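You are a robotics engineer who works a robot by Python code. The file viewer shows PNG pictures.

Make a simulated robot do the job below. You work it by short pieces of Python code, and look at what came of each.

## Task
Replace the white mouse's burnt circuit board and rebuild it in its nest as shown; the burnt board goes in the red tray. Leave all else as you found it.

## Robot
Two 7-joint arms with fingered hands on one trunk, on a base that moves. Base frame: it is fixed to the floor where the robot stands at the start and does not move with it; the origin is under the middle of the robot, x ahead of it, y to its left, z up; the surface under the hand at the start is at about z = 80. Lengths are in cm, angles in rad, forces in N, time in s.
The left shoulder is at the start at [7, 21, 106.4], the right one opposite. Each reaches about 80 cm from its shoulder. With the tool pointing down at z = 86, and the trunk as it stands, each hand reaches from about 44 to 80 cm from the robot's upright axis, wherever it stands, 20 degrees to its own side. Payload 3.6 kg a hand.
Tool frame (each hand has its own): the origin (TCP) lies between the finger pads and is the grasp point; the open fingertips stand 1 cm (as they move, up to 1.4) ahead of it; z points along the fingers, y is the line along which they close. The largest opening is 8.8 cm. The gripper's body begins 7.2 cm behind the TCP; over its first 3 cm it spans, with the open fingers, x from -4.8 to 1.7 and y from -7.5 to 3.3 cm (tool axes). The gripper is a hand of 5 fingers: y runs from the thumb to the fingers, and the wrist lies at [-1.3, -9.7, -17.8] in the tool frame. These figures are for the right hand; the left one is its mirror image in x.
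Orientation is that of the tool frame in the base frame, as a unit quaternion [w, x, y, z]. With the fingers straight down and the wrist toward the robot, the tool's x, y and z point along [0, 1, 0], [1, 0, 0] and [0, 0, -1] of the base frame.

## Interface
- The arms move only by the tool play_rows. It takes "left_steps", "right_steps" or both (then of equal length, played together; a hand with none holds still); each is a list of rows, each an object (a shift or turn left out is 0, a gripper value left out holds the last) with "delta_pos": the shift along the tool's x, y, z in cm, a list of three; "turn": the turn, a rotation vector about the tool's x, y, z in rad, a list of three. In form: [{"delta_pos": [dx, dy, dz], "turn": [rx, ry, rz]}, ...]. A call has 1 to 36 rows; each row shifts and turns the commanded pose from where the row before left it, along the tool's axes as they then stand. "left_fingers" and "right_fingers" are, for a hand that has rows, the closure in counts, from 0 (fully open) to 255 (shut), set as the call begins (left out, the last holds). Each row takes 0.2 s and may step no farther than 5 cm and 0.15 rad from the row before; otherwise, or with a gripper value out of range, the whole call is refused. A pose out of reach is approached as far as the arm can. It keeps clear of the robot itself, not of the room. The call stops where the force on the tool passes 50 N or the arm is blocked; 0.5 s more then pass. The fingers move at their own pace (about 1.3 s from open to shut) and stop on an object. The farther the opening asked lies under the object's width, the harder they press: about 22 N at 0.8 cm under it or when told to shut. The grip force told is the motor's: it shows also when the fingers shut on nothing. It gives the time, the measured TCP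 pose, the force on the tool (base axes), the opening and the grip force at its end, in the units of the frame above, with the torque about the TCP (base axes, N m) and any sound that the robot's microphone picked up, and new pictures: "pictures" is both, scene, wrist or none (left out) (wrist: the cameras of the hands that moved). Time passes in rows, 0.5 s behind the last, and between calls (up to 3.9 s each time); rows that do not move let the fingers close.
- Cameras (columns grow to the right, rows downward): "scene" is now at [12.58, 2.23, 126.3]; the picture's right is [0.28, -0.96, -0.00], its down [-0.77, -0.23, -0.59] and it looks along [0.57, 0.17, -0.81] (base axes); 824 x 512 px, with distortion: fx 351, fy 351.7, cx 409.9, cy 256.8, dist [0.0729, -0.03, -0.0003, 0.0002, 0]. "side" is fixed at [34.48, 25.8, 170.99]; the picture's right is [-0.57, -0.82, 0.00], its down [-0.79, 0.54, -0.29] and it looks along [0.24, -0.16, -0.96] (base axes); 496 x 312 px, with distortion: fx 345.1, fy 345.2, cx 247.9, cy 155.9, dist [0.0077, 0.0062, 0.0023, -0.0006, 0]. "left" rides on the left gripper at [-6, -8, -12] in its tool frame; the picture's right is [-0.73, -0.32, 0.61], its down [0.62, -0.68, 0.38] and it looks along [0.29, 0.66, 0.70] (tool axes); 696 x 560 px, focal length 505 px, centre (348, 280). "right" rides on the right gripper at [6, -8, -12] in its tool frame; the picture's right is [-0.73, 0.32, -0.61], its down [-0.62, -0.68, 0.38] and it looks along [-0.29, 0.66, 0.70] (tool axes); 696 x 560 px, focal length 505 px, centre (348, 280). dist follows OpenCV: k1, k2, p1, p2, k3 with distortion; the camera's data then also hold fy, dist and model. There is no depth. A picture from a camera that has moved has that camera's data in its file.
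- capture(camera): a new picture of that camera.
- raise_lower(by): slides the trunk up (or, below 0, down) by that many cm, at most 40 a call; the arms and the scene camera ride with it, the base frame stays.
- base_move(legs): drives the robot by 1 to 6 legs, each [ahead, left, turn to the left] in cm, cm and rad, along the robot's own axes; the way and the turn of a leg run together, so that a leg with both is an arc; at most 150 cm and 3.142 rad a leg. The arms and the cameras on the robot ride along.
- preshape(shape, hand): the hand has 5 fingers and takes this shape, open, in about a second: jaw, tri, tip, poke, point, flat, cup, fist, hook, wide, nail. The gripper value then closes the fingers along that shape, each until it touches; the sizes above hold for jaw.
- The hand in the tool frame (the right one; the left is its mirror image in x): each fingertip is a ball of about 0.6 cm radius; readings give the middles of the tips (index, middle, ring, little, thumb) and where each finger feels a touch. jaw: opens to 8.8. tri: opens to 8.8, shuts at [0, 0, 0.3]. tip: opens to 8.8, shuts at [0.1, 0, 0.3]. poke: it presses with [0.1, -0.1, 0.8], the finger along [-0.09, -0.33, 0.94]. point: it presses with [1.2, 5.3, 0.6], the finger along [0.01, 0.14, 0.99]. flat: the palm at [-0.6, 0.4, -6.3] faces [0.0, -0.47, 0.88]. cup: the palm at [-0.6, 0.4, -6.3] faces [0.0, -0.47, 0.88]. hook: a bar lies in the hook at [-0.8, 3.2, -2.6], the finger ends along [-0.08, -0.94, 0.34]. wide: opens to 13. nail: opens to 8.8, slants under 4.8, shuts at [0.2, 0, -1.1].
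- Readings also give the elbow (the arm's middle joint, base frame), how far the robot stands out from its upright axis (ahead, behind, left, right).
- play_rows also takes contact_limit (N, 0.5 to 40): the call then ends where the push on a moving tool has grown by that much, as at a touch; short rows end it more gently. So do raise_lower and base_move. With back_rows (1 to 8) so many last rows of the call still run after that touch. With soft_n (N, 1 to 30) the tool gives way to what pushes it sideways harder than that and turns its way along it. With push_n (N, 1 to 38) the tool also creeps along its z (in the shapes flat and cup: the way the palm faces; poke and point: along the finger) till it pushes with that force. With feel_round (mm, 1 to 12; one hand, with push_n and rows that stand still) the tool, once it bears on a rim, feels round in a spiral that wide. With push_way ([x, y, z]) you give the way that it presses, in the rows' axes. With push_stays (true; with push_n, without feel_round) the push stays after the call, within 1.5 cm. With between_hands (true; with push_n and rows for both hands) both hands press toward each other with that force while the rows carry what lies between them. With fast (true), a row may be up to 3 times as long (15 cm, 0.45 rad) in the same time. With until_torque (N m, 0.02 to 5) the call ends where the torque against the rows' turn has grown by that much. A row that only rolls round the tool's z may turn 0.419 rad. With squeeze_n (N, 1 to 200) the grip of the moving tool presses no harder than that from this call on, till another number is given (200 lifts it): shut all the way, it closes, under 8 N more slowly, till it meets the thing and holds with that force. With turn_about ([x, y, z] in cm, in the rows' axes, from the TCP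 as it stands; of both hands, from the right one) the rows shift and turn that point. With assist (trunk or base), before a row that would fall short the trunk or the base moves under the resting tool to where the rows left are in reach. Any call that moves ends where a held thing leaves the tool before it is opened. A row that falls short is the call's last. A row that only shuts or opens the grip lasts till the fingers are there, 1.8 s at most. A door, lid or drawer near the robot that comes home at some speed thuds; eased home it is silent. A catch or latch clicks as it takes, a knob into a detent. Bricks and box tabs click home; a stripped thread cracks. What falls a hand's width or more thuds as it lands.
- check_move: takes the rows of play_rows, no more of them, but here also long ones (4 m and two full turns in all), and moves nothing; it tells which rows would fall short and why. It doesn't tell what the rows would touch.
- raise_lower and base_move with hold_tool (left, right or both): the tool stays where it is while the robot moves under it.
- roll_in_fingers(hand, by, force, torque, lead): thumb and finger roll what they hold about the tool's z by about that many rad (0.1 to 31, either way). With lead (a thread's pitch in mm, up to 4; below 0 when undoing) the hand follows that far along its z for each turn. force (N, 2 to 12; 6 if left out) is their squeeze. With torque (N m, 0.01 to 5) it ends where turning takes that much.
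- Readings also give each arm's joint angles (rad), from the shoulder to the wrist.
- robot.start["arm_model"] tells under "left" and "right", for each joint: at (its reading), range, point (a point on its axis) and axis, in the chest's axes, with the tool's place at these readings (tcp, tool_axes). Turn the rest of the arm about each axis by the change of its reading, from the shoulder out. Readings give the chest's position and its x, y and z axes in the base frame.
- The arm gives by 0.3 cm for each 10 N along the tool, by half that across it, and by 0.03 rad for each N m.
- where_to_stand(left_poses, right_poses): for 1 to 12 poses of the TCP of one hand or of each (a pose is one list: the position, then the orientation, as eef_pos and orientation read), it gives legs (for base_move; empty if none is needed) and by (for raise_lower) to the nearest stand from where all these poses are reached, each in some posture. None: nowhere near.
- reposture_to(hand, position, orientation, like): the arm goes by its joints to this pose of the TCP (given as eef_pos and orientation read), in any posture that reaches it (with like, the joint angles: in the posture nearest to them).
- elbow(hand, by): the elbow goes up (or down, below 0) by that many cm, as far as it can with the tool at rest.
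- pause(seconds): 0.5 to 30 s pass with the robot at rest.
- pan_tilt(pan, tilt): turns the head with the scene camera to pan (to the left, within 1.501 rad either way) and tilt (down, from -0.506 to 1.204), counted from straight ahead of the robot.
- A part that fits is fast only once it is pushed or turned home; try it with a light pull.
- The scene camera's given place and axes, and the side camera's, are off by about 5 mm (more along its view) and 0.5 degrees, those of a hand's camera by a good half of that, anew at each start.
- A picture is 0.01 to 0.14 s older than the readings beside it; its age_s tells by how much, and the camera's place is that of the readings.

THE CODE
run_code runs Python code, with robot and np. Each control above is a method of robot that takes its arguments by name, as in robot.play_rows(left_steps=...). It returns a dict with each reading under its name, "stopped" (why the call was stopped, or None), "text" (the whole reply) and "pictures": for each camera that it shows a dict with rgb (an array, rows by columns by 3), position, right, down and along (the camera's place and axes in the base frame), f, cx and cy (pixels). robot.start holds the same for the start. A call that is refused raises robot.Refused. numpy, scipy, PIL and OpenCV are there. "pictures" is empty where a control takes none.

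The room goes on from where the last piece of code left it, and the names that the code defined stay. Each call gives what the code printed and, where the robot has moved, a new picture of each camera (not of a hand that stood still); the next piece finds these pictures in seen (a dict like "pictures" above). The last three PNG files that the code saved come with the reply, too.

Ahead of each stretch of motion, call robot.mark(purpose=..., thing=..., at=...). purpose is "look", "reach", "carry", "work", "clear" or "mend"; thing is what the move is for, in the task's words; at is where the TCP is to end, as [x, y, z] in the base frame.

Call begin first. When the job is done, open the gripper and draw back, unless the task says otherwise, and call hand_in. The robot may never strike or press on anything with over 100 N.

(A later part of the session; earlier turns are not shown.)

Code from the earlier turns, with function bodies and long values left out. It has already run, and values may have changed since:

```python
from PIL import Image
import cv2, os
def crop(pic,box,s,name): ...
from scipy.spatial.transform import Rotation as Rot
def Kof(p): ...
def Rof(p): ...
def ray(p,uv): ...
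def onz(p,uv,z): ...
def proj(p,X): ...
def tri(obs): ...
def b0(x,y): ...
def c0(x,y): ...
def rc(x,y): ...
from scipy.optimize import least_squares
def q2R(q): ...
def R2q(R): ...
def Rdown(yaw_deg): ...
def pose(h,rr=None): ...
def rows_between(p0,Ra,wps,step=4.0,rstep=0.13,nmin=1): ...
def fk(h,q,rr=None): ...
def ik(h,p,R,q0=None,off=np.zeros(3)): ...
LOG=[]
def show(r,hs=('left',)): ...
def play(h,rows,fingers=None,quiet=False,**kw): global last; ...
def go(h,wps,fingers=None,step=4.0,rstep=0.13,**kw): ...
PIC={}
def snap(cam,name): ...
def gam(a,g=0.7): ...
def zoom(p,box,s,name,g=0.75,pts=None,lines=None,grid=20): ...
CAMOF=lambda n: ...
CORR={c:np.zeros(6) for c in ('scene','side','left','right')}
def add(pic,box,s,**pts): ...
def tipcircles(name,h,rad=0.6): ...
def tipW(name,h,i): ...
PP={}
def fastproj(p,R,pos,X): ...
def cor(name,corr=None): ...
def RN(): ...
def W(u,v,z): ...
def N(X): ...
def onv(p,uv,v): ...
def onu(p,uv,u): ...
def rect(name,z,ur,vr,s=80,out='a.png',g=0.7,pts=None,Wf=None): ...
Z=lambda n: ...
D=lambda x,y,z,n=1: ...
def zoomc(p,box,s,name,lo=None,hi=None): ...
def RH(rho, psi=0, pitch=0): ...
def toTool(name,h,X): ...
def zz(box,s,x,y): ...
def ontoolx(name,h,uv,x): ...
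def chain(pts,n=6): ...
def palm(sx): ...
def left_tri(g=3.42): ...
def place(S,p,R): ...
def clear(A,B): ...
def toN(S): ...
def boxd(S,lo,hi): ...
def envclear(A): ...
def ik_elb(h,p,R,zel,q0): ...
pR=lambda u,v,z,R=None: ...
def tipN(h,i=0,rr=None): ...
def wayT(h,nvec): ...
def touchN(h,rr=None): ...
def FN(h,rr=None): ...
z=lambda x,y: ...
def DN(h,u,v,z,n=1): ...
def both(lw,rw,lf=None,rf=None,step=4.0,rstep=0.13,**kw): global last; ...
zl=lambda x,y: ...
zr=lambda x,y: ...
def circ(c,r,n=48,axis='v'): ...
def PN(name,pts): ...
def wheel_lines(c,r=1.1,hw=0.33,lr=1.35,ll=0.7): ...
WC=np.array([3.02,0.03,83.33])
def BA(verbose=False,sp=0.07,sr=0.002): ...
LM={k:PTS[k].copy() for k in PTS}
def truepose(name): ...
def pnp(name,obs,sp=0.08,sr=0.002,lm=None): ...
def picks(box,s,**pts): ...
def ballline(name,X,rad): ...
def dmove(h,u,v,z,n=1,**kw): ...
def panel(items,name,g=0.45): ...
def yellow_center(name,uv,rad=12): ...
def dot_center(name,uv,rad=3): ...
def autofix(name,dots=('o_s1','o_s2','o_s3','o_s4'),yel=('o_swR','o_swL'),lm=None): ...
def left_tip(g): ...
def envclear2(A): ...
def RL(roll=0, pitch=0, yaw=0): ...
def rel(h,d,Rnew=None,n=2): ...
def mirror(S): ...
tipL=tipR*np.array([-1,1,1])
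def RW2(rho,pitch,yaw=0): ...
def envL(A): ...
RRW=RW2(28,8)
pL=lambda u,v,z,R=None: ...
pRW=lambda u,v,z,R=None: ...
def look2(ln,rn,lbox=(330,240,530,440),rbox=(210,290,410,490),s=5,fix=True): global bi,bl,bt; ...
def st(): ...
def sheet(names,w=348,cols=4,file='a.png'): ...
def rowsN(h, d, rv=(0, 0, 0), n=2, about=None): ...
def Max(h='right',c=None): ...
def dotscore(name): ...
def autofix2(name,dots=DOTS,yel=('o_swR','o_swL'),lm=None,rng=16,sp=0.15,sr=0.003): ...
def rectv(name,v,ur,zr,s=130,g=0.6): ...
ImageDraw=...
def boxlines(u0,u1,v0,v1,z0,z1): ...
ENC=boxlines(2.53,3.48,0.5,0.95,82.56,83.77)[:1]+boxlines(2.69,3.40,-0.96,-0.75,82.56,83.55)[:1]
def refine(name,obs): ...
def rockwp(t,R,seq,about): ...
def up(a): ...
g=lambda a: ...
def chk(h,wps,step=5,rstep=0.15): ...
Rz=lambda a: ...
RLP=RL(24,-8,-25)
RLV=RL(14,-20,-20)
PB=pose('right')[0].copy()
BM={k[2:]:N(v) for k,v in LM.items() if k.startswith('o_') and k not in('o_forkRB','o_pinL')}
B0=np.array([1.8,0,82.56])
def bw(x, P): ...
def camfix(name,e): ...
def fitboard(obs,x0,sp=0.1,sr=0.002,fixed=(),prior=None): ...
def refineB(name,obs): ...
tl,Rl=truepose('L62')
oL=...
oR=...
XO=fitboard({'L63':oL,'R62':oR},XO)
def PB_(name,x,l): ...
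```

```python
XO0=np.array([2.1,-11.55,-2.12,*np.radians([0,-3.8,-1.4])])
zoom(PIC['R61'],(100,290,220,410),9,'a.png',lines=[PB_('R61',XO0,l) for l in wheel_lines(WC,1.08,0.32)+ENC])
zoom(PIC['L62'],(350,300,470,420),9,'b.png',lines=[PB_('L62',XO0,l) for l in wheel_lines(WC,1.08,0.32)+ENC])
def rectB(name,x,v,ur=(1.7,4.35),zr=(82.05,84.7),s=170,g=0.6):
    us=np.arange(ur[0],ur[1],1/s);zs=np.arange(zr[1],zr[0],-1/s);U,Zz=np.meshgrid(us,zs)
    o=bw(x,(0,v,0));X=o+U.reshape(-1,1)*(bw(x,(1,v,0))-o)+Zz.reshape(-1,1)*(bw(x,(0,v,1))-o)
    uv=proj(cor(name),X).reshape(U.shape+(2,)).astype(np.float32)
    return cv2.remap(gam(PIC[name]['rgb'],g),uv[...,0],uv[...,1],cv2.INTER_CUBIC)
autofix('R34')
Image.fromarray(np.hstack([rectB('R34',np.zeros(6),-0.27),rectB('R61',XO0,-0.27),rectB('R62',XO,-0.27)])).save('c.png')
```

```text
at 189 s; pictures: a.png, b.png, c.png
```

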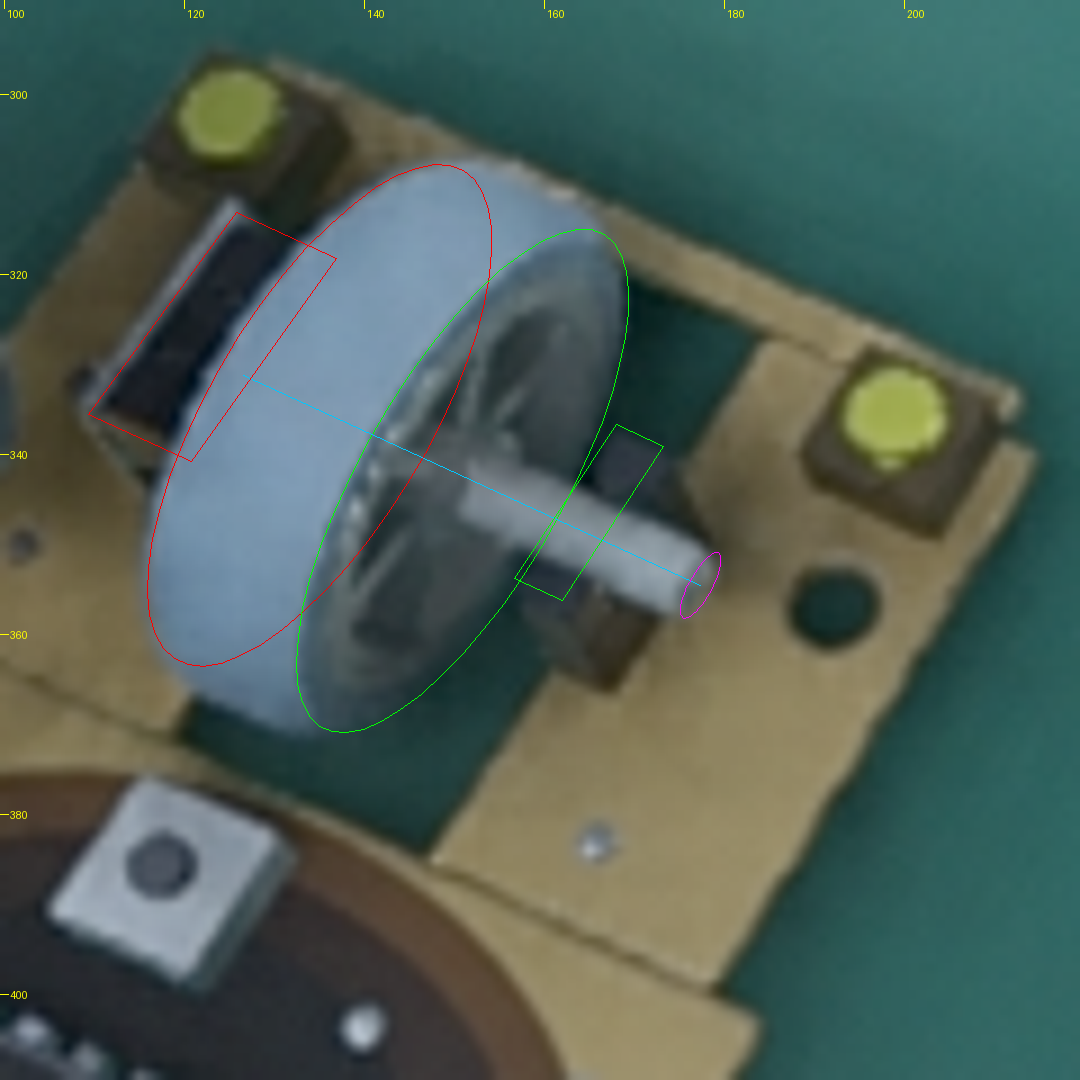

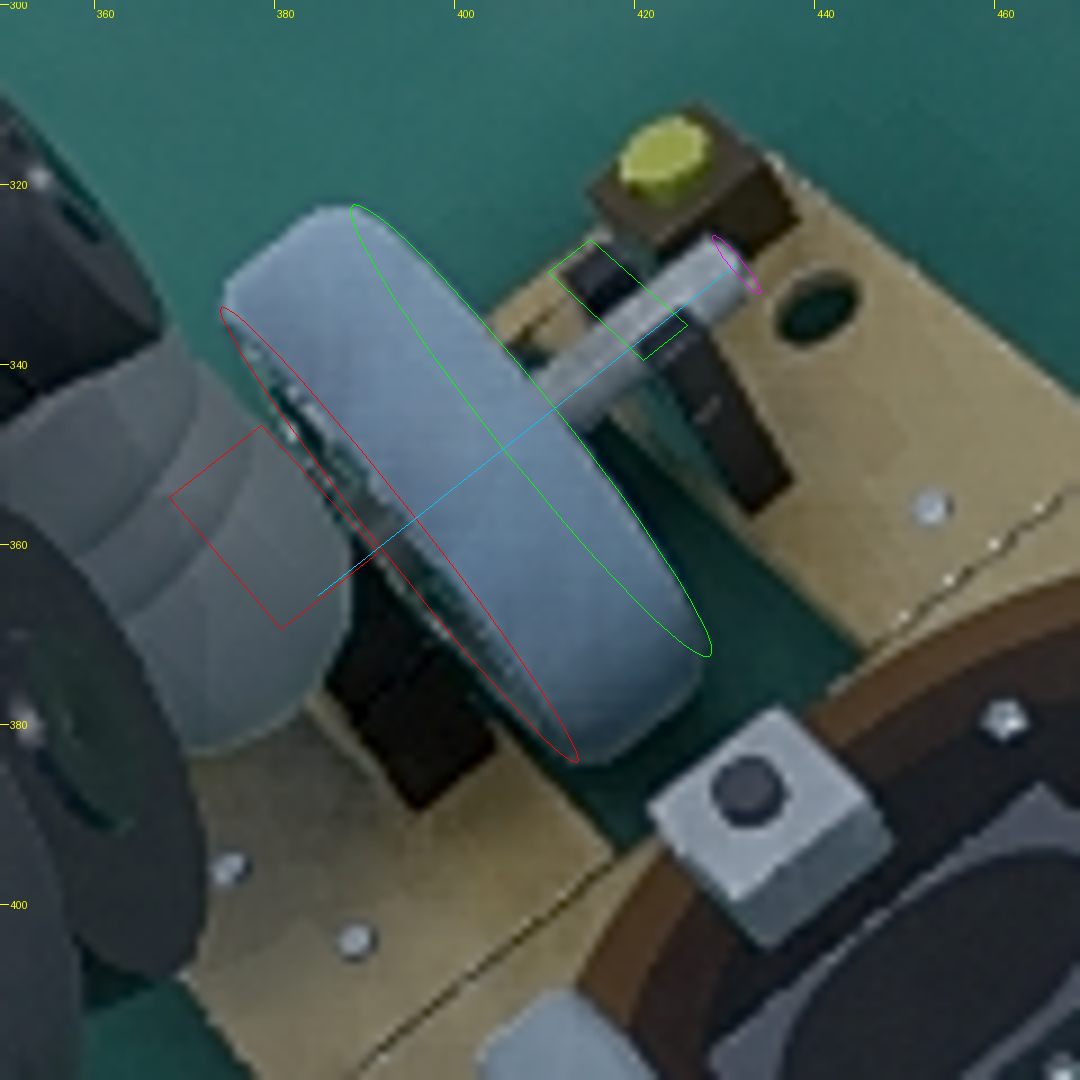

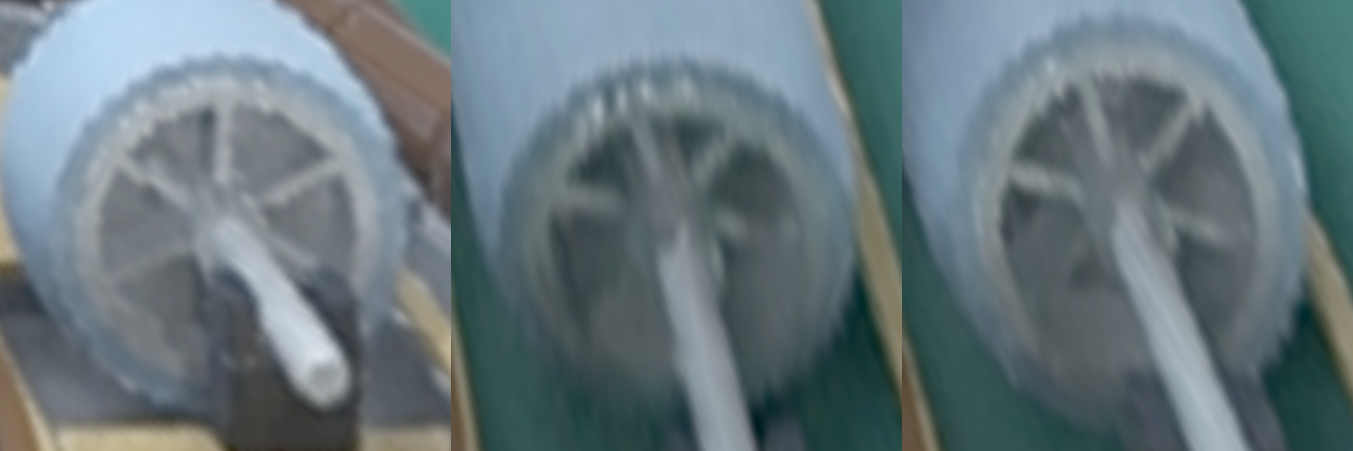

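```python
B=(330,300,530,500)
o59=refineB('L59',picks(B,5,swR=(552,133),s4=(840,354),s2=(769,425),l1=(440,503),l2=(484,596),l3=(523,667),hL=(650,768),RL=(658,862),stL=(402,607)))
x59=fitboard({'L59':o59},np.zeros(6))
B=(330,220,630,520)
o60=refineB('L60',picks(B,3.5,swL=(193,354),s4=(628,360),s2=(579,409),s3=(783,441),l1=(334,474),l2=(372,534),l3=(405,581),hL=(508,649),RL=(519,711),RR=(828,441),stL=(308,549)))
x60=fitboard({'L60':o60},np.array([0,-0.2,2.2,0,0,0]))
o61=refineB('L61',picks(B,3.5,swL=(369,428),swR=(549,274),s4=(764,397),s2=(720,451),s3=(907,466),l1=(503,528),l2=(541,584),l3=(571,627),hL=(663,684),RL=(678,743),RR=(951,462),stL=(485,599)))
x61=fitboard({'L61':o61},XO0)
B=(330,240,530,440)
o58=refineB('L58',picks(B,5,s1=(597,496),s4=(757,532),s2=(667,612),s3=(986,678),l2=(317,813),l3=(356,895),dpi=(541,633)))
x58=fitboard({'L58':o58},np.zeros(6))
def cs(a):
    a=a.astype(float);return (np.clip((a-np.percentile(a,8))/(np.percentile(a,97)-np.percentile(a,8)),0,1)*255).astype(np.uint8)
Image.fromarray(np.hstack([cs(rectB(n,x,0.33,s=130)) for n,x in (('L58',x58),('L59',x59),('L60',x60),('L61',x61))])).save('a.png')
```

```text
L59 [0. 0. 0.] {'swR': [0.0, 0.2], 's4': [0.1, -0.1], 's2': [-0.6, -0.1], 'l1': [0.3, -0.2], 'l2': [0.1, -0.6], 'l3': [0.5, -0.6], 'hL': [-0.0, 0.5], 'RL': [-0.1, 0.1], 'stL': [-1.2, 1.2]}
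shift [ 0.19 -0.04  0.02] rot deg [ 0.3  0.4 -0.7] sd [0.12 0.12 0.14] [0.7 0.7 0.2]
L60 [ 0. -0.  0.] {'swL': [0.2, 0.2], 's4': [0.1, 0.1], 's2': [-0.5, 0.1], 's3': [-0.3, -0.4], 'l1': [0.2, -0.2], 'l2': [-0.1, -0.6], 'l3': [0.2, -0.9], 'hL': [0.0, 0.1], 'RL': [0.1, 0.5], 'RR': [0.3, 0.2], 'stL': [-0.6, 0.4]}
shift [ 0.05 -0.39  2.34] rot deg [1.4 1.5 1.7] sd [0.11 0.11 0.11] [0.4 0.4 0.2]
L61 [0. 0. 0.] {'swL': [0.2, -0.0], 'swR': [-0.2, 0.0], 's4': [-0.1, 0.3], 's2': [-0.2, -0.2], 's3': [-0.3, -0.8], 'l1': [0.2, -0.0], 'l2': [0.1, -0.5], 'l3': [0.2, -0.4], 'hL': [0.4, 0.2], 'RL': [-0.5, 0.1], 'RR': [0.8, 0.4], 'stL': [-0.7, 0.9]}
shift [  2.14 -11.51  -1.94] rot deg [ 2.2  1.6 -0.8] sd [0.11 0.11 0.12] [0.5 0.4 0.3]
L58 [-0.  0. -0.] {'s1': [0.0, -0.2], 's4': [0.1, 0.0], 's2': [-0.1, 0.3], 's3': [0.0, -0.2], 'l2': [-0.4, -0.5], 'l3': [0.4, 0.1], 'dpi': [-0.1, 0.6]}
shift [0.14 0.02 0.16] rot deg [ 0.4  0.2 -0.9] sd [0.11 0.11 0.12] [0.7 0.7 0.4]
at 189 s; pictures: a.png
```

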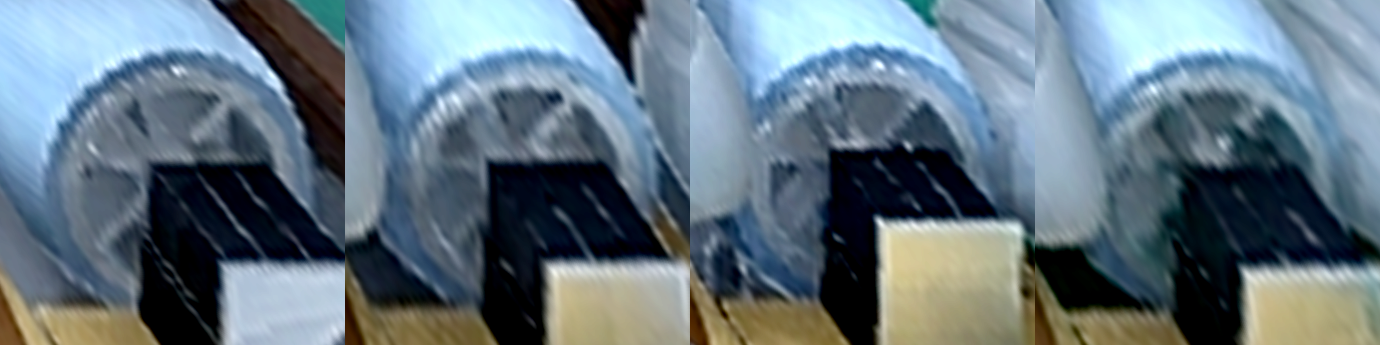

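```python
print([(r['t'],[l for l in r['text'].split('\n') if 'heard' in l]) for r in LOG if 'heard' in r['text']])
BB={'L46':((330,240,530,440),dict(s4=(705,554),s2=(612,637),s3=(938,706),l2=(248,850),l3=(289,940))),
'L47':((330,240,530,440),dict(s4=(697,545),s2=(603,630),s3=(923,700),l2=(236,826),l3=(274,914))),
'L48':((330,240,530,440),dict(s4=(705,556),s2=(610,638),s3=(932,712),l2=(243,835),l3=(280,924))),
'L49':((330,240,530,440),dict(l2=(235,845),l3=(275,933),s2=(605,641),s4=(700,560),s3=(930,715))),
'L50':((330,240,530,440),dict(s4=(706,566),s2=(612,650),s3=(936,724),l2=(238,853),l3=(278,941))),
'L51':((300,210,500,410),dict(s4=(762,605),s2=(672,680),s3=(967,738),l3=(369,947),swR=(452,374))),
'L52':((300,210,500,410),dict(s4=(684,549),s2=(599,617),s3=(880,670),swR=(392,328))),
'L54':((300,210,500,410),dict(s4=(689,520),s2=(602,592),s3=(887,643),s1=(547,492),dpi=(482,607))),
'L55':((300,210,500,410),dict(s4=(669,511),s3=(865,633),swR=(377,297),hL=(410,935))),
'L56':((300,210,500,410),dict(s4=(652,494),s2=(566,563),s3=(844,610),hL=(399,905),dpi=(447,578))),
'L57':((330,240,530,440),dict(s4=(766,540),s2=(677,621),l2=(324,824),l3=(365,908),swR=(432,290),dpi=(551,643)))}
import io,contextlib
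ims=[]
for n,(B,pk) in BB.items():
    with contextlib.redirect_stdout(io.StringIO()):
        x=fitboard({n:refineB(n,picks(B,5,**pk))},np.zeros(6),prior=lambda x:x[3:6]/0.02)
    im=Image.fromarray(cs(rectB(n,x,0.33,s=130)));ImageDraw.Draw(im).text((4,4),n,fill=(255,0,0));ims.append(np.array(im))
ims.append(cs(rectB('L58',x58,0.33,s=130)))
Image.fromarray(np.vstack([np.hstack(ims[i:i+4]) for i in (0,4,8)])).save('a.png')
```

```text
[(57.3, ['heard: pop'])]
at 189 s; pictures: a.png
```

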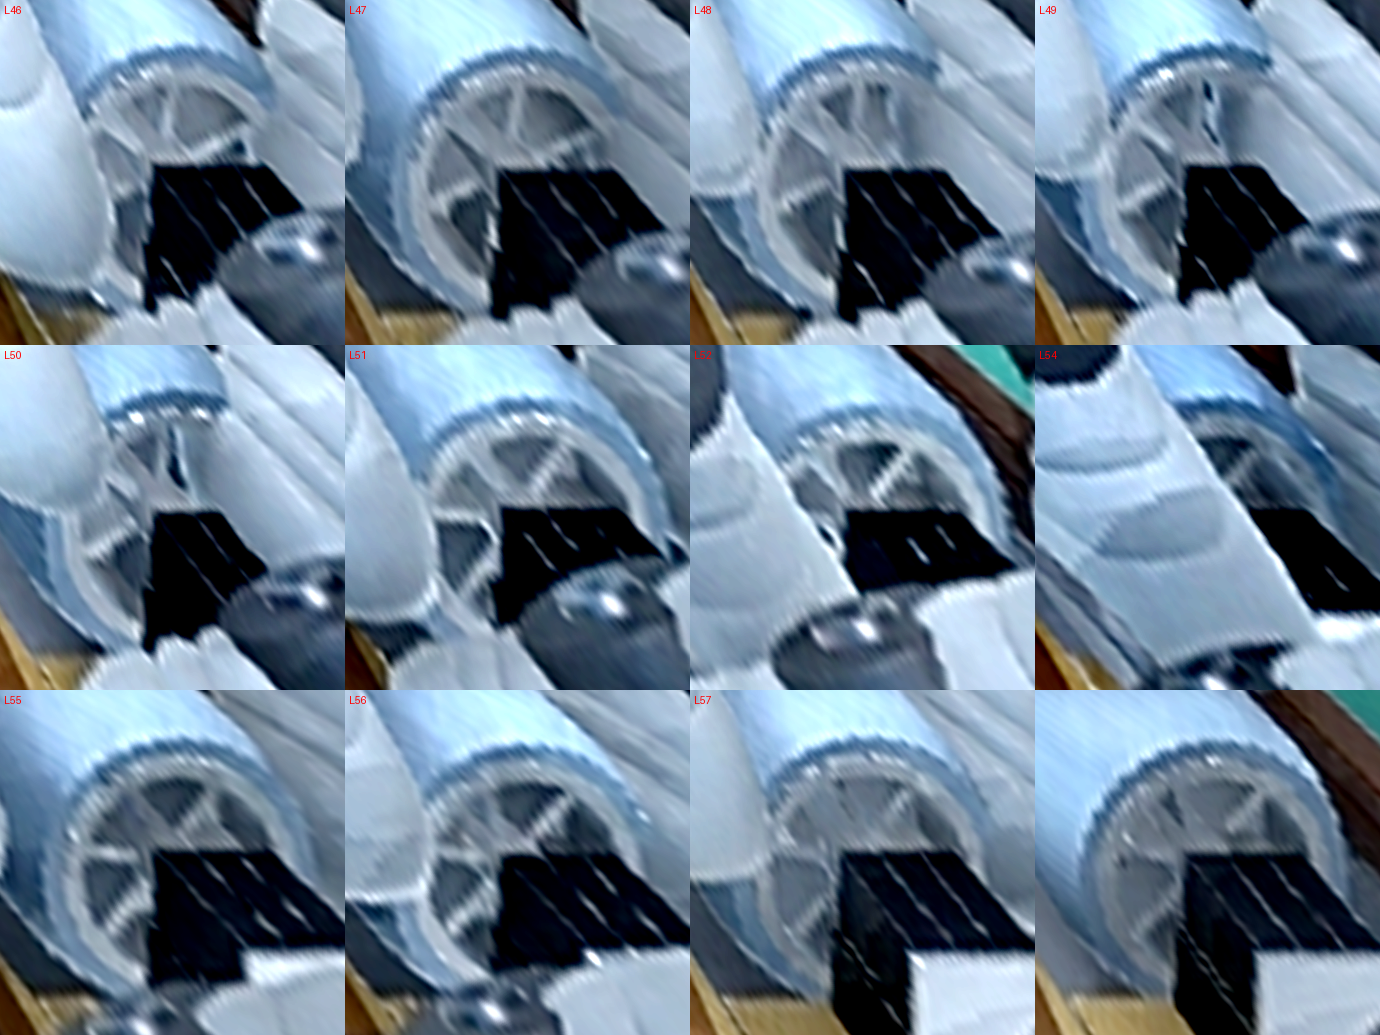

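```python
def Mx(r,h):
    F=FN(h,r);T=RN().T@np.array(r[h+'_wrist_torque'])*100;rr=N(pose(h,r)[0])-np.array(WC)
    F0=RN().T@np.array(r[h+'_contact_force'])
    return F.round(1),(T+np.cross(rr,F0)).round(1),np.array(r[h+'_fingertips'])[[0,4]].round(2).tolist()
for r in LOG:
    if 83<r['t']<114: print(r['t'],'L',*Mx(r,'left'))
    if 127<r['t']<168 and np.linalg.norm(r['right_contact_force'])>3: print(r['t'],'R',*Mx(r,'right'))
```

```text
83.6 L [ 0.4 -0.1  0.7] [ 4.  -1.8 -0.1] [[-0.04, 1.29, 0.44], [0.0, -1.53, 0.22]]
85.6 L [1.3 4.9 2.2] [-4.9 -0.4  2. ] [[-0.04, 1.38, 0.46], [0.1, -1.54, 0.22]]
88.1 L [0.2 0.6 0.1] [-1.1  0.7 -2. ] [[0.02, 1.96, 0.48], [0.05, -1.92, 0.15]]
89.2 L [0.  0.3 0. ] [ 3.1 -1.4  0. ] [[0.02, 1.96, 0.48], [0.05, -1.92, 0.15]]
90.7 L [0.7 0.2 2.2] [-3.1  0.5  3. ] [[-0.03, 1.41, 0.42], [-0.01, -1.56, 0.19]]
92.6 L [0.2 7.3 3.7] [-5.   0.7  3.8] [[-0.03, 1.41, 0.42], [0.08, -1.48, 0.27]]
94.2 L [1.5 2.8 3.4] [-0.   1.9 -0.9] [[-0.03, 1.41, 0.42], [0.0, -1.46, 0.13]]
96.7 L [ 2.9 12.9  5.4] [-4.9 -3.   3.1] [[-0.03, 1.41, 0.42], [0.21, -1.4, 0.22]]
98.2 L [1.4 4.  0.9] [-3.5 -1.7 -3.8] [[-0.03, 1.41, 0.42], [0.0, -1.43, 0.15]]
100.7 L [0.3 0.4 0. ] [ 0.  -0.7  0.9] [[0.04, 1.8, 0.31], [0.03, -2.0, 0.18]]
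101.6 L [-0.2  0.4 -0.4] [2.7 0.5 2. ] [[0.04, 1.8, 0.31], [0.03, -2.0, 0.18]]
102.2 L [0.6 0.  0.1] [ 0.6 -2.7 -3.2] [[0.04, 1.8, 0.31], [0.03, -2.0, 0.18]]
103.8 L [0.1 0.5 0.9] [ 4.   8.5 -1.6] [[-0.08, 1.39, 0.35], [0.06, -1.71, 0.3]]
105.0 L [0.  0.2 0.8] [-1.4  2.7  2.1] [[-0.07, 1.72, 0.3], [-0.01, -2.05, 0.31]]
106.4 L [-0.   0.4 -0.2] [0.6 0.8 0.9] [[-0.07, 1.72, 0.3], [-0.01, -2.05, 0.31]]
107.0 L [0.2 0.1 0.1] [ 2.9  0.7 -0. ] [[0.05, 1.82, 0.36], [-0.03, -1.89, 0.27]]
108.2 L [0.  0.2 1.3] [0.8 1.1 8. ] [[-0.09, 1.41, 0.32], [-0.04, -1.33, 0.13]]
110.4 L [-1.1  9.5  7.1] [2.9 1.4 8.6] [[-0.09, 1.41, 0.32], [0.22, -1.26, 0.22]]
112.2 L [-2.  13.5  9.3] [-11.4  -0.    4.7] [[-0.01, 1.4, 0.28], [0.22, -1.26, 0.22]]
113.4 L [-0.9  2.   5.4] [-3.7 -0.6 -8.7] [[0.07, 1.28, 0.31], [-0.23, -1.28, 0.24]]
129.3 R [ 0.8 -0.6  7.2] [-2.1 -1.8  1.4] [[0.23, 0.42, 0.01], [0.03, -0.79, 0.09]]
133.3 R [1.6 3.6 0. ] [1.3 0.8 0.9] [[0.13, 1.13, 0.27], [0.26, -1.2, 0.23]]
135.1 R [ 1.7 16.8  4.3] [-6.6 -2.5  9.5] [[0.19, 1.09, 0.25], [0.38, -1.11, 0.17]]
136.6 R [ 2.1 21.   5.7] [-6.1 -2.4 27.4] [[0.33, 1.34, 0.54], [0.08, -1.39, 0.19]]
137.6 R [-2.   4.   3.6] [-3.6 -1.8  1.9] [[0.07, 1.04, 0.4], [0.11, -1.61, 0.27]]
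139.2 R [-1.8  2.7  3.4] [-7.  -0.1  1.8] [[0.07, 1.04, 0.4], [-0.01, -1.66, 0.27]]
141.2 R [ 1.5 24.3  4.1] [-0.3 -3.9 31.8] [[0.32, 1.6, 0.56], [0.0, -1.33, 0.23]]
143.2 R [ 0.8 34.5  4.9] [-14.3  -1.9  32.7] [[0.4, 1.25, 0.45], [0.16, -1.01, 0.13]]
144.3 R [-2.2 19.8  4.1] [-10.2  -0.4  19.2] [[0.21, 1.09, 0.37], [0.34, -1.04, 0.23]]
145.4 R [-1.9 18.3  4. ] [-11.9   1.7  17.3] [[0.21, 1.09, 0.37], [0.34, -1.04, 0.23]]
146.6 R [-1.7 17.3 -5.6] [-17.3   2.1  11.1] [[0.21, 1.09, 0.37], [0.29, -0.9, 0.21]]
147.6 R [3.9 0.8 8.3] [ 5.8 -0.7  0.8] [[0.05, 0.51, 0.21], [0.59, -0.11, -0.01]]
159.2 R [ 0.8 10.8  3.3] [ 2.  -6.5  4.5] [[0.22, 1.12, 0.35], [0.52, -0.99, 0.12]]
161.8 R [ 0.7 18.7  3.9] [-4.5  1.  -7.8] [[0.16, 1.5, 0.48], [0.93, -1.16, 0.31]]
162.8 R [1.3 4.2 0.4] [-5.2  0.6  1.4] [[-0.05, 1.38, 0.48], [0.26, -1.26, 0.23]]
166.6 R [  5.  -10.3   9.3] [  1.3 -10.3  -8.9] [[0.07, 1.65, 0.43], [-0.1, -1.32, 0.23]]
167.6 R [ 3.8 -1.6  3.9] [ 7.5 -0.3  1.2] [[0.06, 1.46, 0.38], [-0.04, -1.25, 0.25]]
at 189 s; pictures: none, as the robot has not moved
```

```python
robot.mark(purpose="mend",thing="burnt board with the wheel",at=[float(x) for x in PB+RN()@np.array([0.2,-1.5,1.8])])
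play('left',DN('left',0,0,2.0,4)+DN('left',0,0.8,1.2,1),quiet=True)
lw=[(pL(3.6,-4.6,86.0,RLP),RLP,4)]
rw=[(PB+RN()@np.array([0.45,-5.0,2.5]),RRW,1),(PB+RN()@np.array([0.2,-0.9,1.9]),RRW,3)]
both(lw,rw,rf=180)
snap('left','L64');snap('right','R63')
zoom(PIC['L64'],(370,240,630,500),4,'a.png');zoom(PIC['R63'],(150,300,410,560),4,'b.png')
```

```text
left pos [47.25, 2.66, 86.3] yaw -32.5 z [-0.125, -0.405, -0.906] F [0.2, -0.1, 0.1] T [0.0, -0.03, 0.0] gap 0.0 grip 0.1 poke
   tips [[-0.18, 0.03, 0.23], [0.66, -0.26, -3.82], [2.13, -0.52, -4.71], [3.07, -0.68, -5.24], [-0.51, -0.33, -3.36]] q [1.539, 0.846, -1.728, 2.068, 1.161, -0.592, 0.96]
right pos [47.62, -5.52, 83.69] yaw -10.8 z [-0.039, 0.484, -0.874] F [-0.2, 0.7, 0.8] T [0.01, 0.01, 0.02] gap 2.43 grip 0.1 tip
   tips [[0.01, 1.94, 0.41], [-0.65, -0.34, -4.01], [-2.11, -0.59, -4.6], [-3.1, -0.71, -5.21], [-0.04, -1.93, 0.21]] q [1.658, 0.78, -1.897, 2.183, -2.32, 0.995, -1.08]
   t 192.6 stopped None | left joints allow a turn about the tool's z of: [0.175, -2.793] | right joints allow a turn about the tool's z of: [6.283, -2.443]
at 193 s; pictures: scene, right, left, side, a.png, b.png
```

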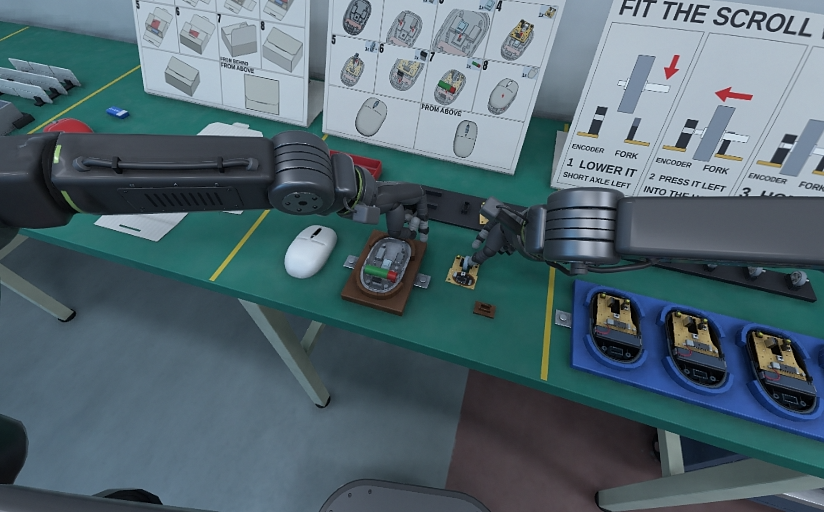

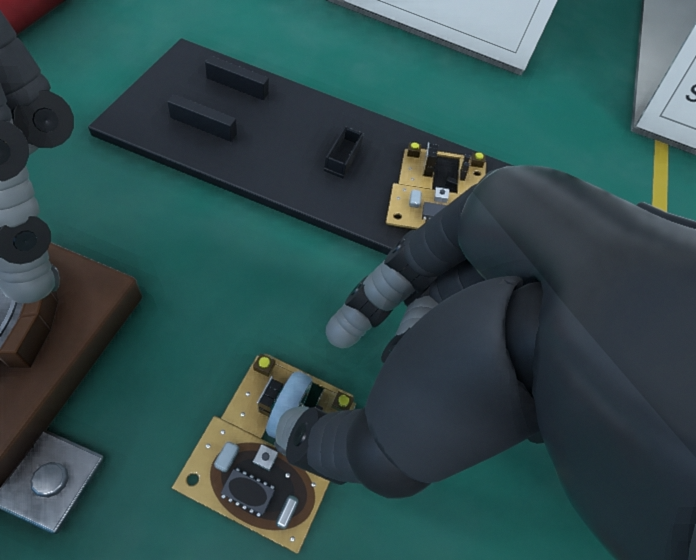

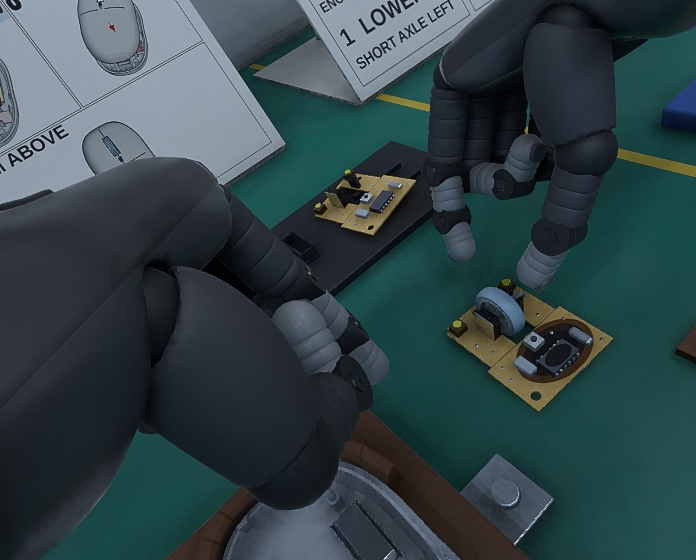

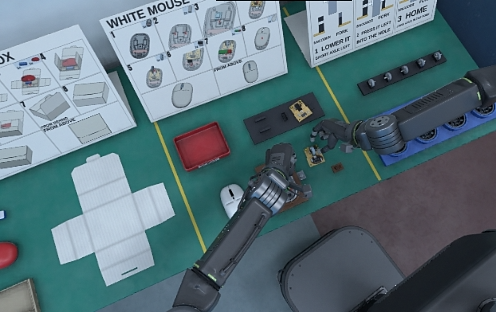

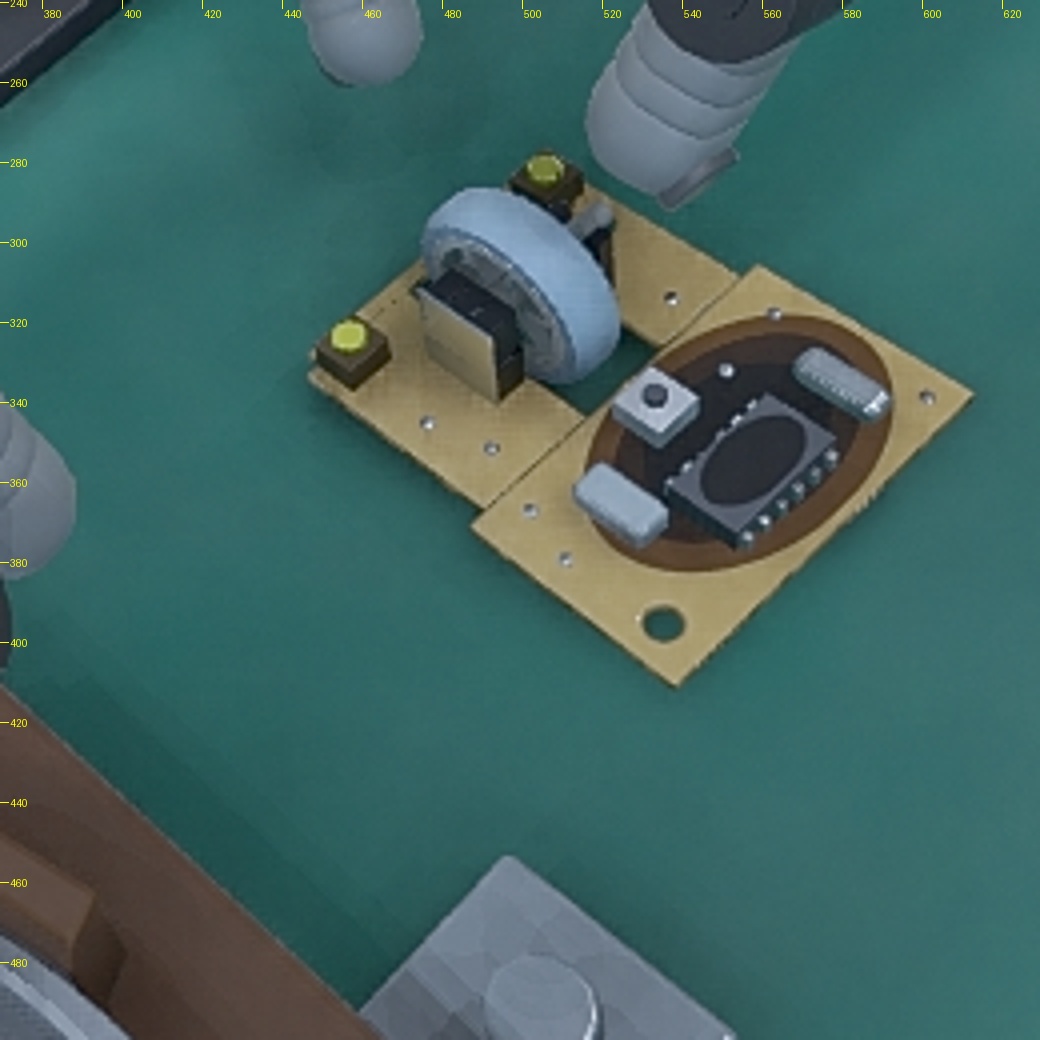

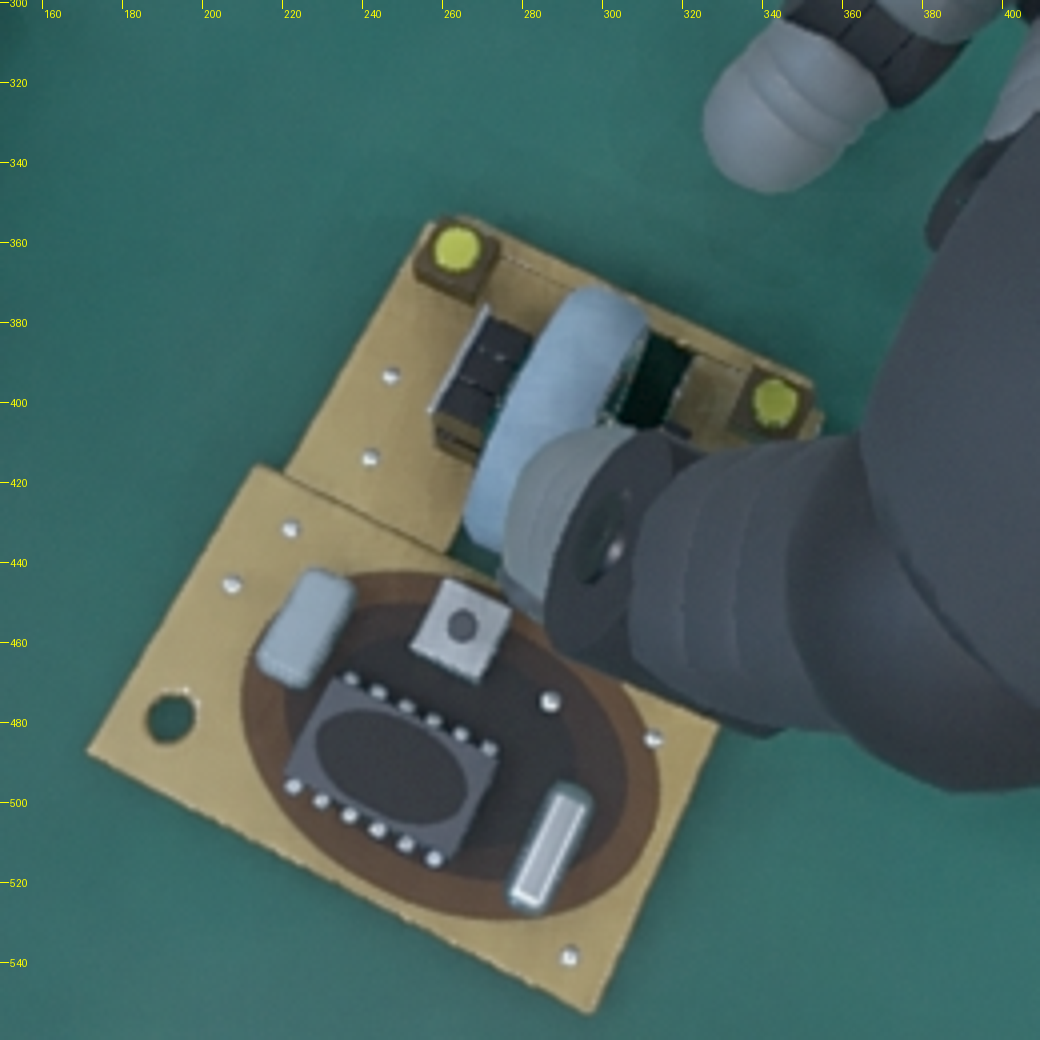

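```python
oL=refineB('L64',picks((370,240,630,500),4,swR=(545,168),swL=(348,336),s1=(671,298),s4=(774,314),s2=(726,370),s3=(927,397),dpi=(655,395),l1=(491,448),l2=(530,510),l3=(565,559),hL=(663,623),RL=(677,686),RR=(974,394),stR=(758,265),stL=(471,526)))
oR=refineB('R63',picks((150,300,410,560),4,swR=(775,403),swL=(457,248),s4=(653,739),s2=(550,701),s3=(569,957),dpi=(461,626),l1=(370,458),l2=(290,529),l3=(232,584),hL=(170,718),RL=(86,750),RR=(593,1013),stL=(257,463)))
XO=fitboard({'L64':oL,'R63':oR},XO0)
zoom(PIC['R63'],(230,340,350,460),9,'a.png',lines=[PB_('R63',XO,l) for l in wheel_lines(WC,1.08,0.32)+ENC])
zoom(PIC['L64'],(450,265,550,365),10,'b.png',lines=[PB_('L64',XO,l) for l in wheel_lines(WC,1.08,0.32)+ENC])
print(N(bw(XO,WC)).round(2),N(truepose('R63')[0]).round(2),N(pose('right')[0]).round(2))
```

```text
L64 [0.   0.08 0.  ] {'swR': [0.1, 0.0], 'swL': [0.3, 0.0], 's1': [-0.1, -0.7], 's4': [-0.1, 0.1], 's2': [-0.2, 0.1], 's3': [0.0, -0.8], 'dpi': [-0.3, 0.1], 'l1': [0.2, -0.3], 'l2': [0.4, -0.5], 'l3': [0.3, -0.4], 'hL': [0.1, 0.3], 'RL': [-0.5, 0.3], 'RR': [0.3, 0.3], 'stR': [-0.1, 0.2], 'stL': [-0.5, 0.4]}
R63 [ 0.05 -0.03 -0.03] {'swR': [-0.0, 0.1], 'swL': [0.0, 0.3], 's4': [0.1, -0.0], 's2': [0.1, -0.4], 's3': [0.2, -0.4], 'dpi': [0.3, -0.3], 'l1': [-0.1, -0.2], 'l2': [0.2, -0.4], 'l3': [-0.2, 0.1], 'hL': [-0.3, 0.0], 'RL': [0.0, 0.7], 'RR': [-0.3, 0.4], 'stL': [0.0, 0.2]}
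shift [  1.96 -11.58  -2.21] rot deg [ 0.3 -3.5 -2.7] sd [0.08 0.09 0.09] [0.4 0.4 0.1]
[  4.93 -11.61  81.2 ] [  5.58 -12.61  83.65] [  5.54 -12.44  83.69]
at 193 s; pictures: a.png, b.png
```

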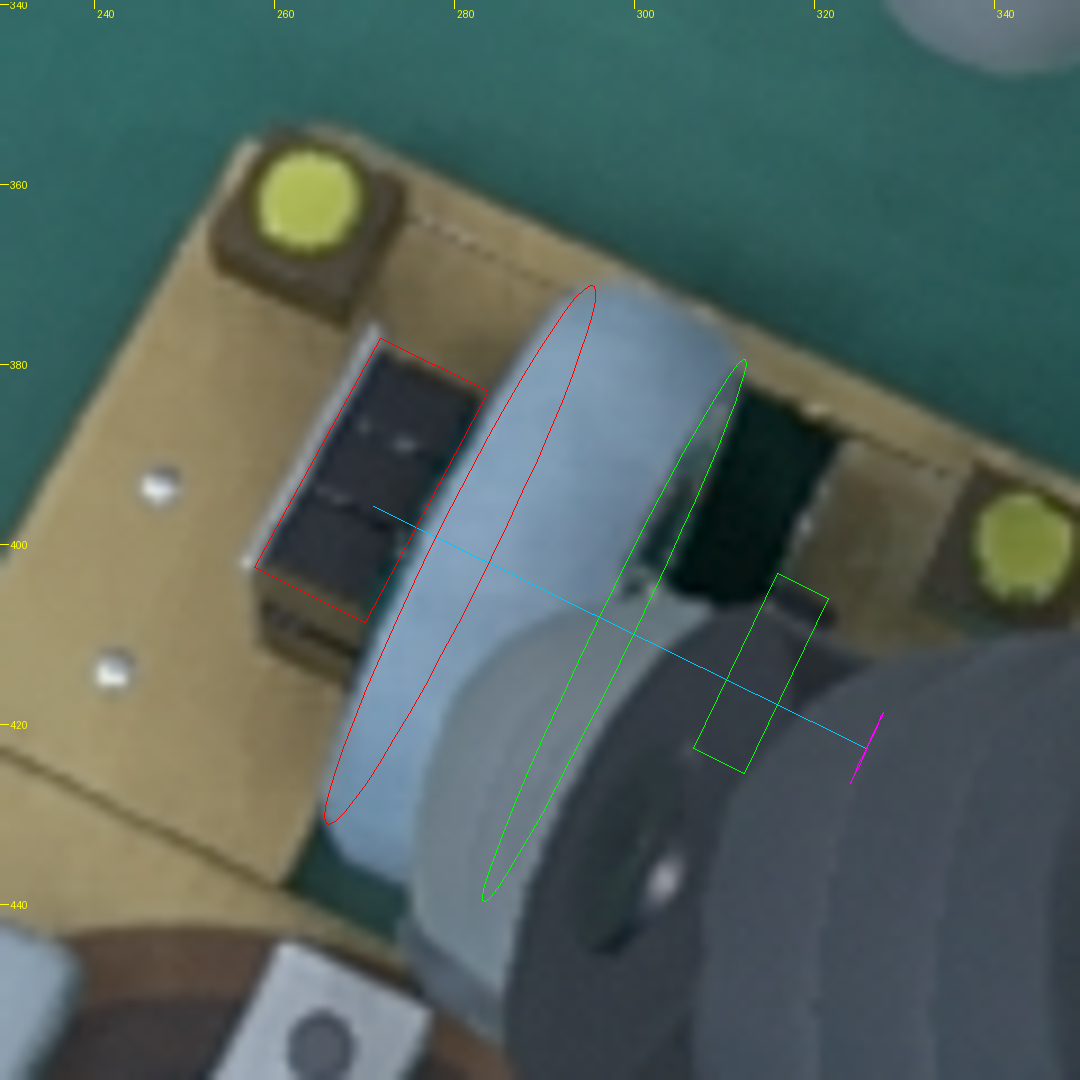

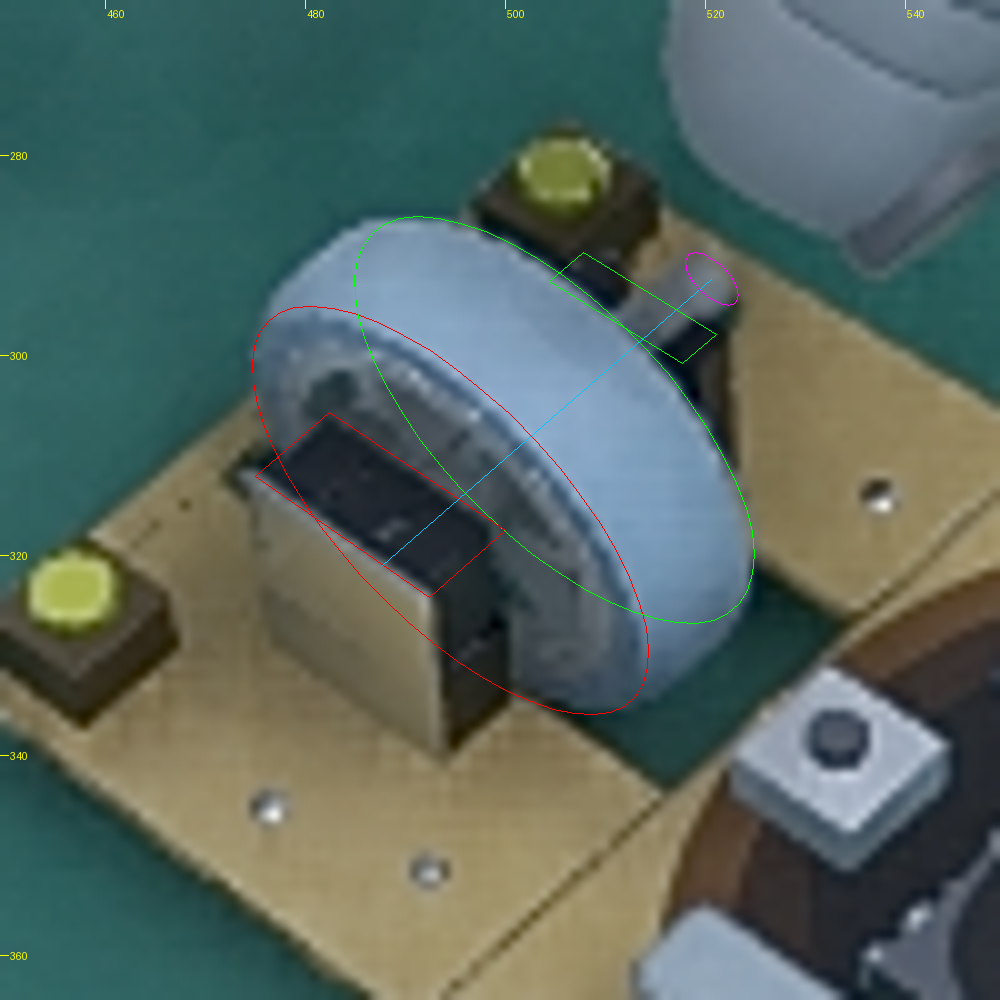

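```python
def Bpose(x,Rseat,mid,zt=0.28):
    # hand pose for a board at x, given the hand's orientation and fingertip middle for the seated board
    Q=RN()@Rot.from_rotvec(x[3:6]).as_matrix()@RN().T;R=Q@Rseat
    return bw(x,mid)-R@np.array([0,0,zt]),R
for rho in (45,50,55):
    RD=RW2(rho,6);p,R=Bpose(XO,RD,(3.02,0.55,83.5));ps,Rs=Bpose(np.zeros(6),RD,(3.02,0.55,83.5))
    print(rho,chk('right',[(p+[0,0,1.2],R),(p,R),(p+[0,0,4],R),(ps+[0,0,2],Rs),(ps,Rs)])[1][:400])
    print([ (N(p+R@np.array(a))).round(1).tolist() for a in ((-3.1,-0.7,-5.2),(-4.8,0,-7.5),(-4.8,-7.5,-10),(-1.3,-9.7,-17.8),(6,-8,-12))])
```

```text
45 every row is in reach
right fingertips at the last pose, as now bent (base frame): [[49.3, 7.3, 83.2], [46.7, 4.1, 86.0], [46.1, 2.8, 85.4], [45.8, 1.7, 85.2], [45.6, 7.9, 83.7]]
[[4.0, -17.1, 83.0], [4.6, -20.0, 83.4], [-2.9, -21.4, 85.5], [-4.9, -24.4, 93.6], [-2.7, -15.3, 94.6]]
50 every row is in reach
right fingertips at the last pose, as now bent (base frame): [[49.3, 7.3, 83.2], [46.7, 4.0, 85.6], [46.0, 2.7, 85.0], [45.7, 1.6, 84.6], [45.6, 7.9, 83.7]]
[[4.0, -17.2, 82.5], [4.6, -20.1, 82.6], [-2.9, -21.7, 84.6], [-5.0, -25.4, 92.3], [-2.8, -16.4, 94.2]]
55 every row is in reach
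right fingertips at the last pose, as now bent (base frame): [[49.3, 7.3, 83.2], [46.6, 3.8, 85.3], [46.0, 2.6, 84.6], [45.6, 1.6, 84.1], [45.6, 7.9, 83.7]]
[[4.0, -17.3, 82.0], [4.5, -20.2, 81.8], [-3.0, -21.9, 83.6], [-5.1, -26.2, 91.0], [-2.8, -17.4, 93.6]]
at 193 s; pictures: scene, side
```

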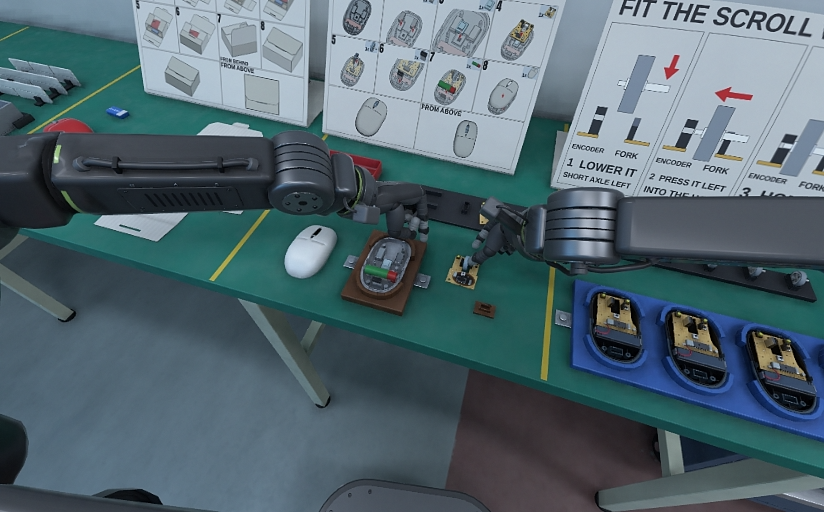

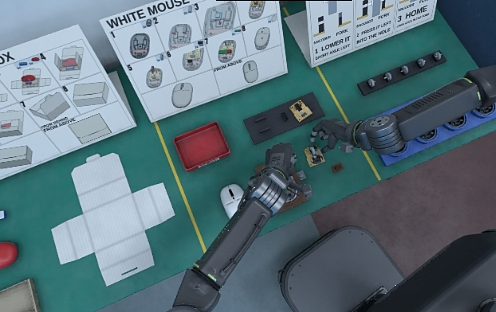

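```python
snap('left','L65');snap('right','R64');snap('scene','S15');snap('side','D3')
Image.fromarray(PIC['L65']['rgb']).save('a.png');Image.fromarray(PIC['R64']['rgb']).save('b.png');Image.fromarray(PIC['S15']['rgb']).resize((1648,1024),Image.BICUBIC).save('c.png')
print(robot.start['text'][:3000])
```

```text
t: 0.0
left_eef_pos: [48.86, 29.06, 96.23]
left_orientation: [-0.001, 0.707, 0.707, -0.001]
left_contact_force: [-0.6, -0.2, -0.1]
left_wrist_torque: [-0.02, 0.0, 0.01]
left_finger_gap: 8.77
left_gripper_force: 0.0
left_shape: jaw
left_fingertips: [[-0.52, 4.95, 0.2], [0.86, 5.01, 0.23], [2.35, 5.01, 0.03], [3.61, 4.74, -1.63], [0.02, -4.97, 0.2]]
left_joint angles: [1.412, 1.274, -1.122, 2.129, 1.21, -1.41, 0.834]
left_elbow: [18.38, 49.82, 105.86]
right_eef_pos: [54.04, -12.49, 101.34]
right_orientation: [-0.002, 0.708, 0.707, -0.001]
right_contact_force: [0.6, 0.7, -0.5]
right_wrist_torque: [0.0, -0.01, 0.0]
right_finger_gap: 8.78
right_gripper_force: 0.1
right_shape: jaw
right_fingertips: [[0.49, 4.93, 0.2], [-0.91, 4.99, 0.29], [-2.32, 4.99, 0.03], [-3.68, 4.81, -1.6], [-0.02, -5.04, 0.13]]
right_joint angles: [1.946, 0.726, -1.627, 1.885, -1.84, 1.412, -1.957]
right_elbow: [30.33, -39.12, 115.21]
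trunk travel left (down, up): [-60.0, 34.0]
robot x, y, heading: [0.19, -0.09, -0.001]
stands out: [60.5, 26.7, 56.7, 45.5]
chest position: [0.27, 0.06, 106.46]
chest axes: [[1.0, 0.0, -0.0026], [0.0, 1.0, -0.0006], [0.0026, 0.0006, 1.0]]
head pan, tilt: [0.288, 0.935]
at 193 s; pictures: a.png, b.png, c.png
```

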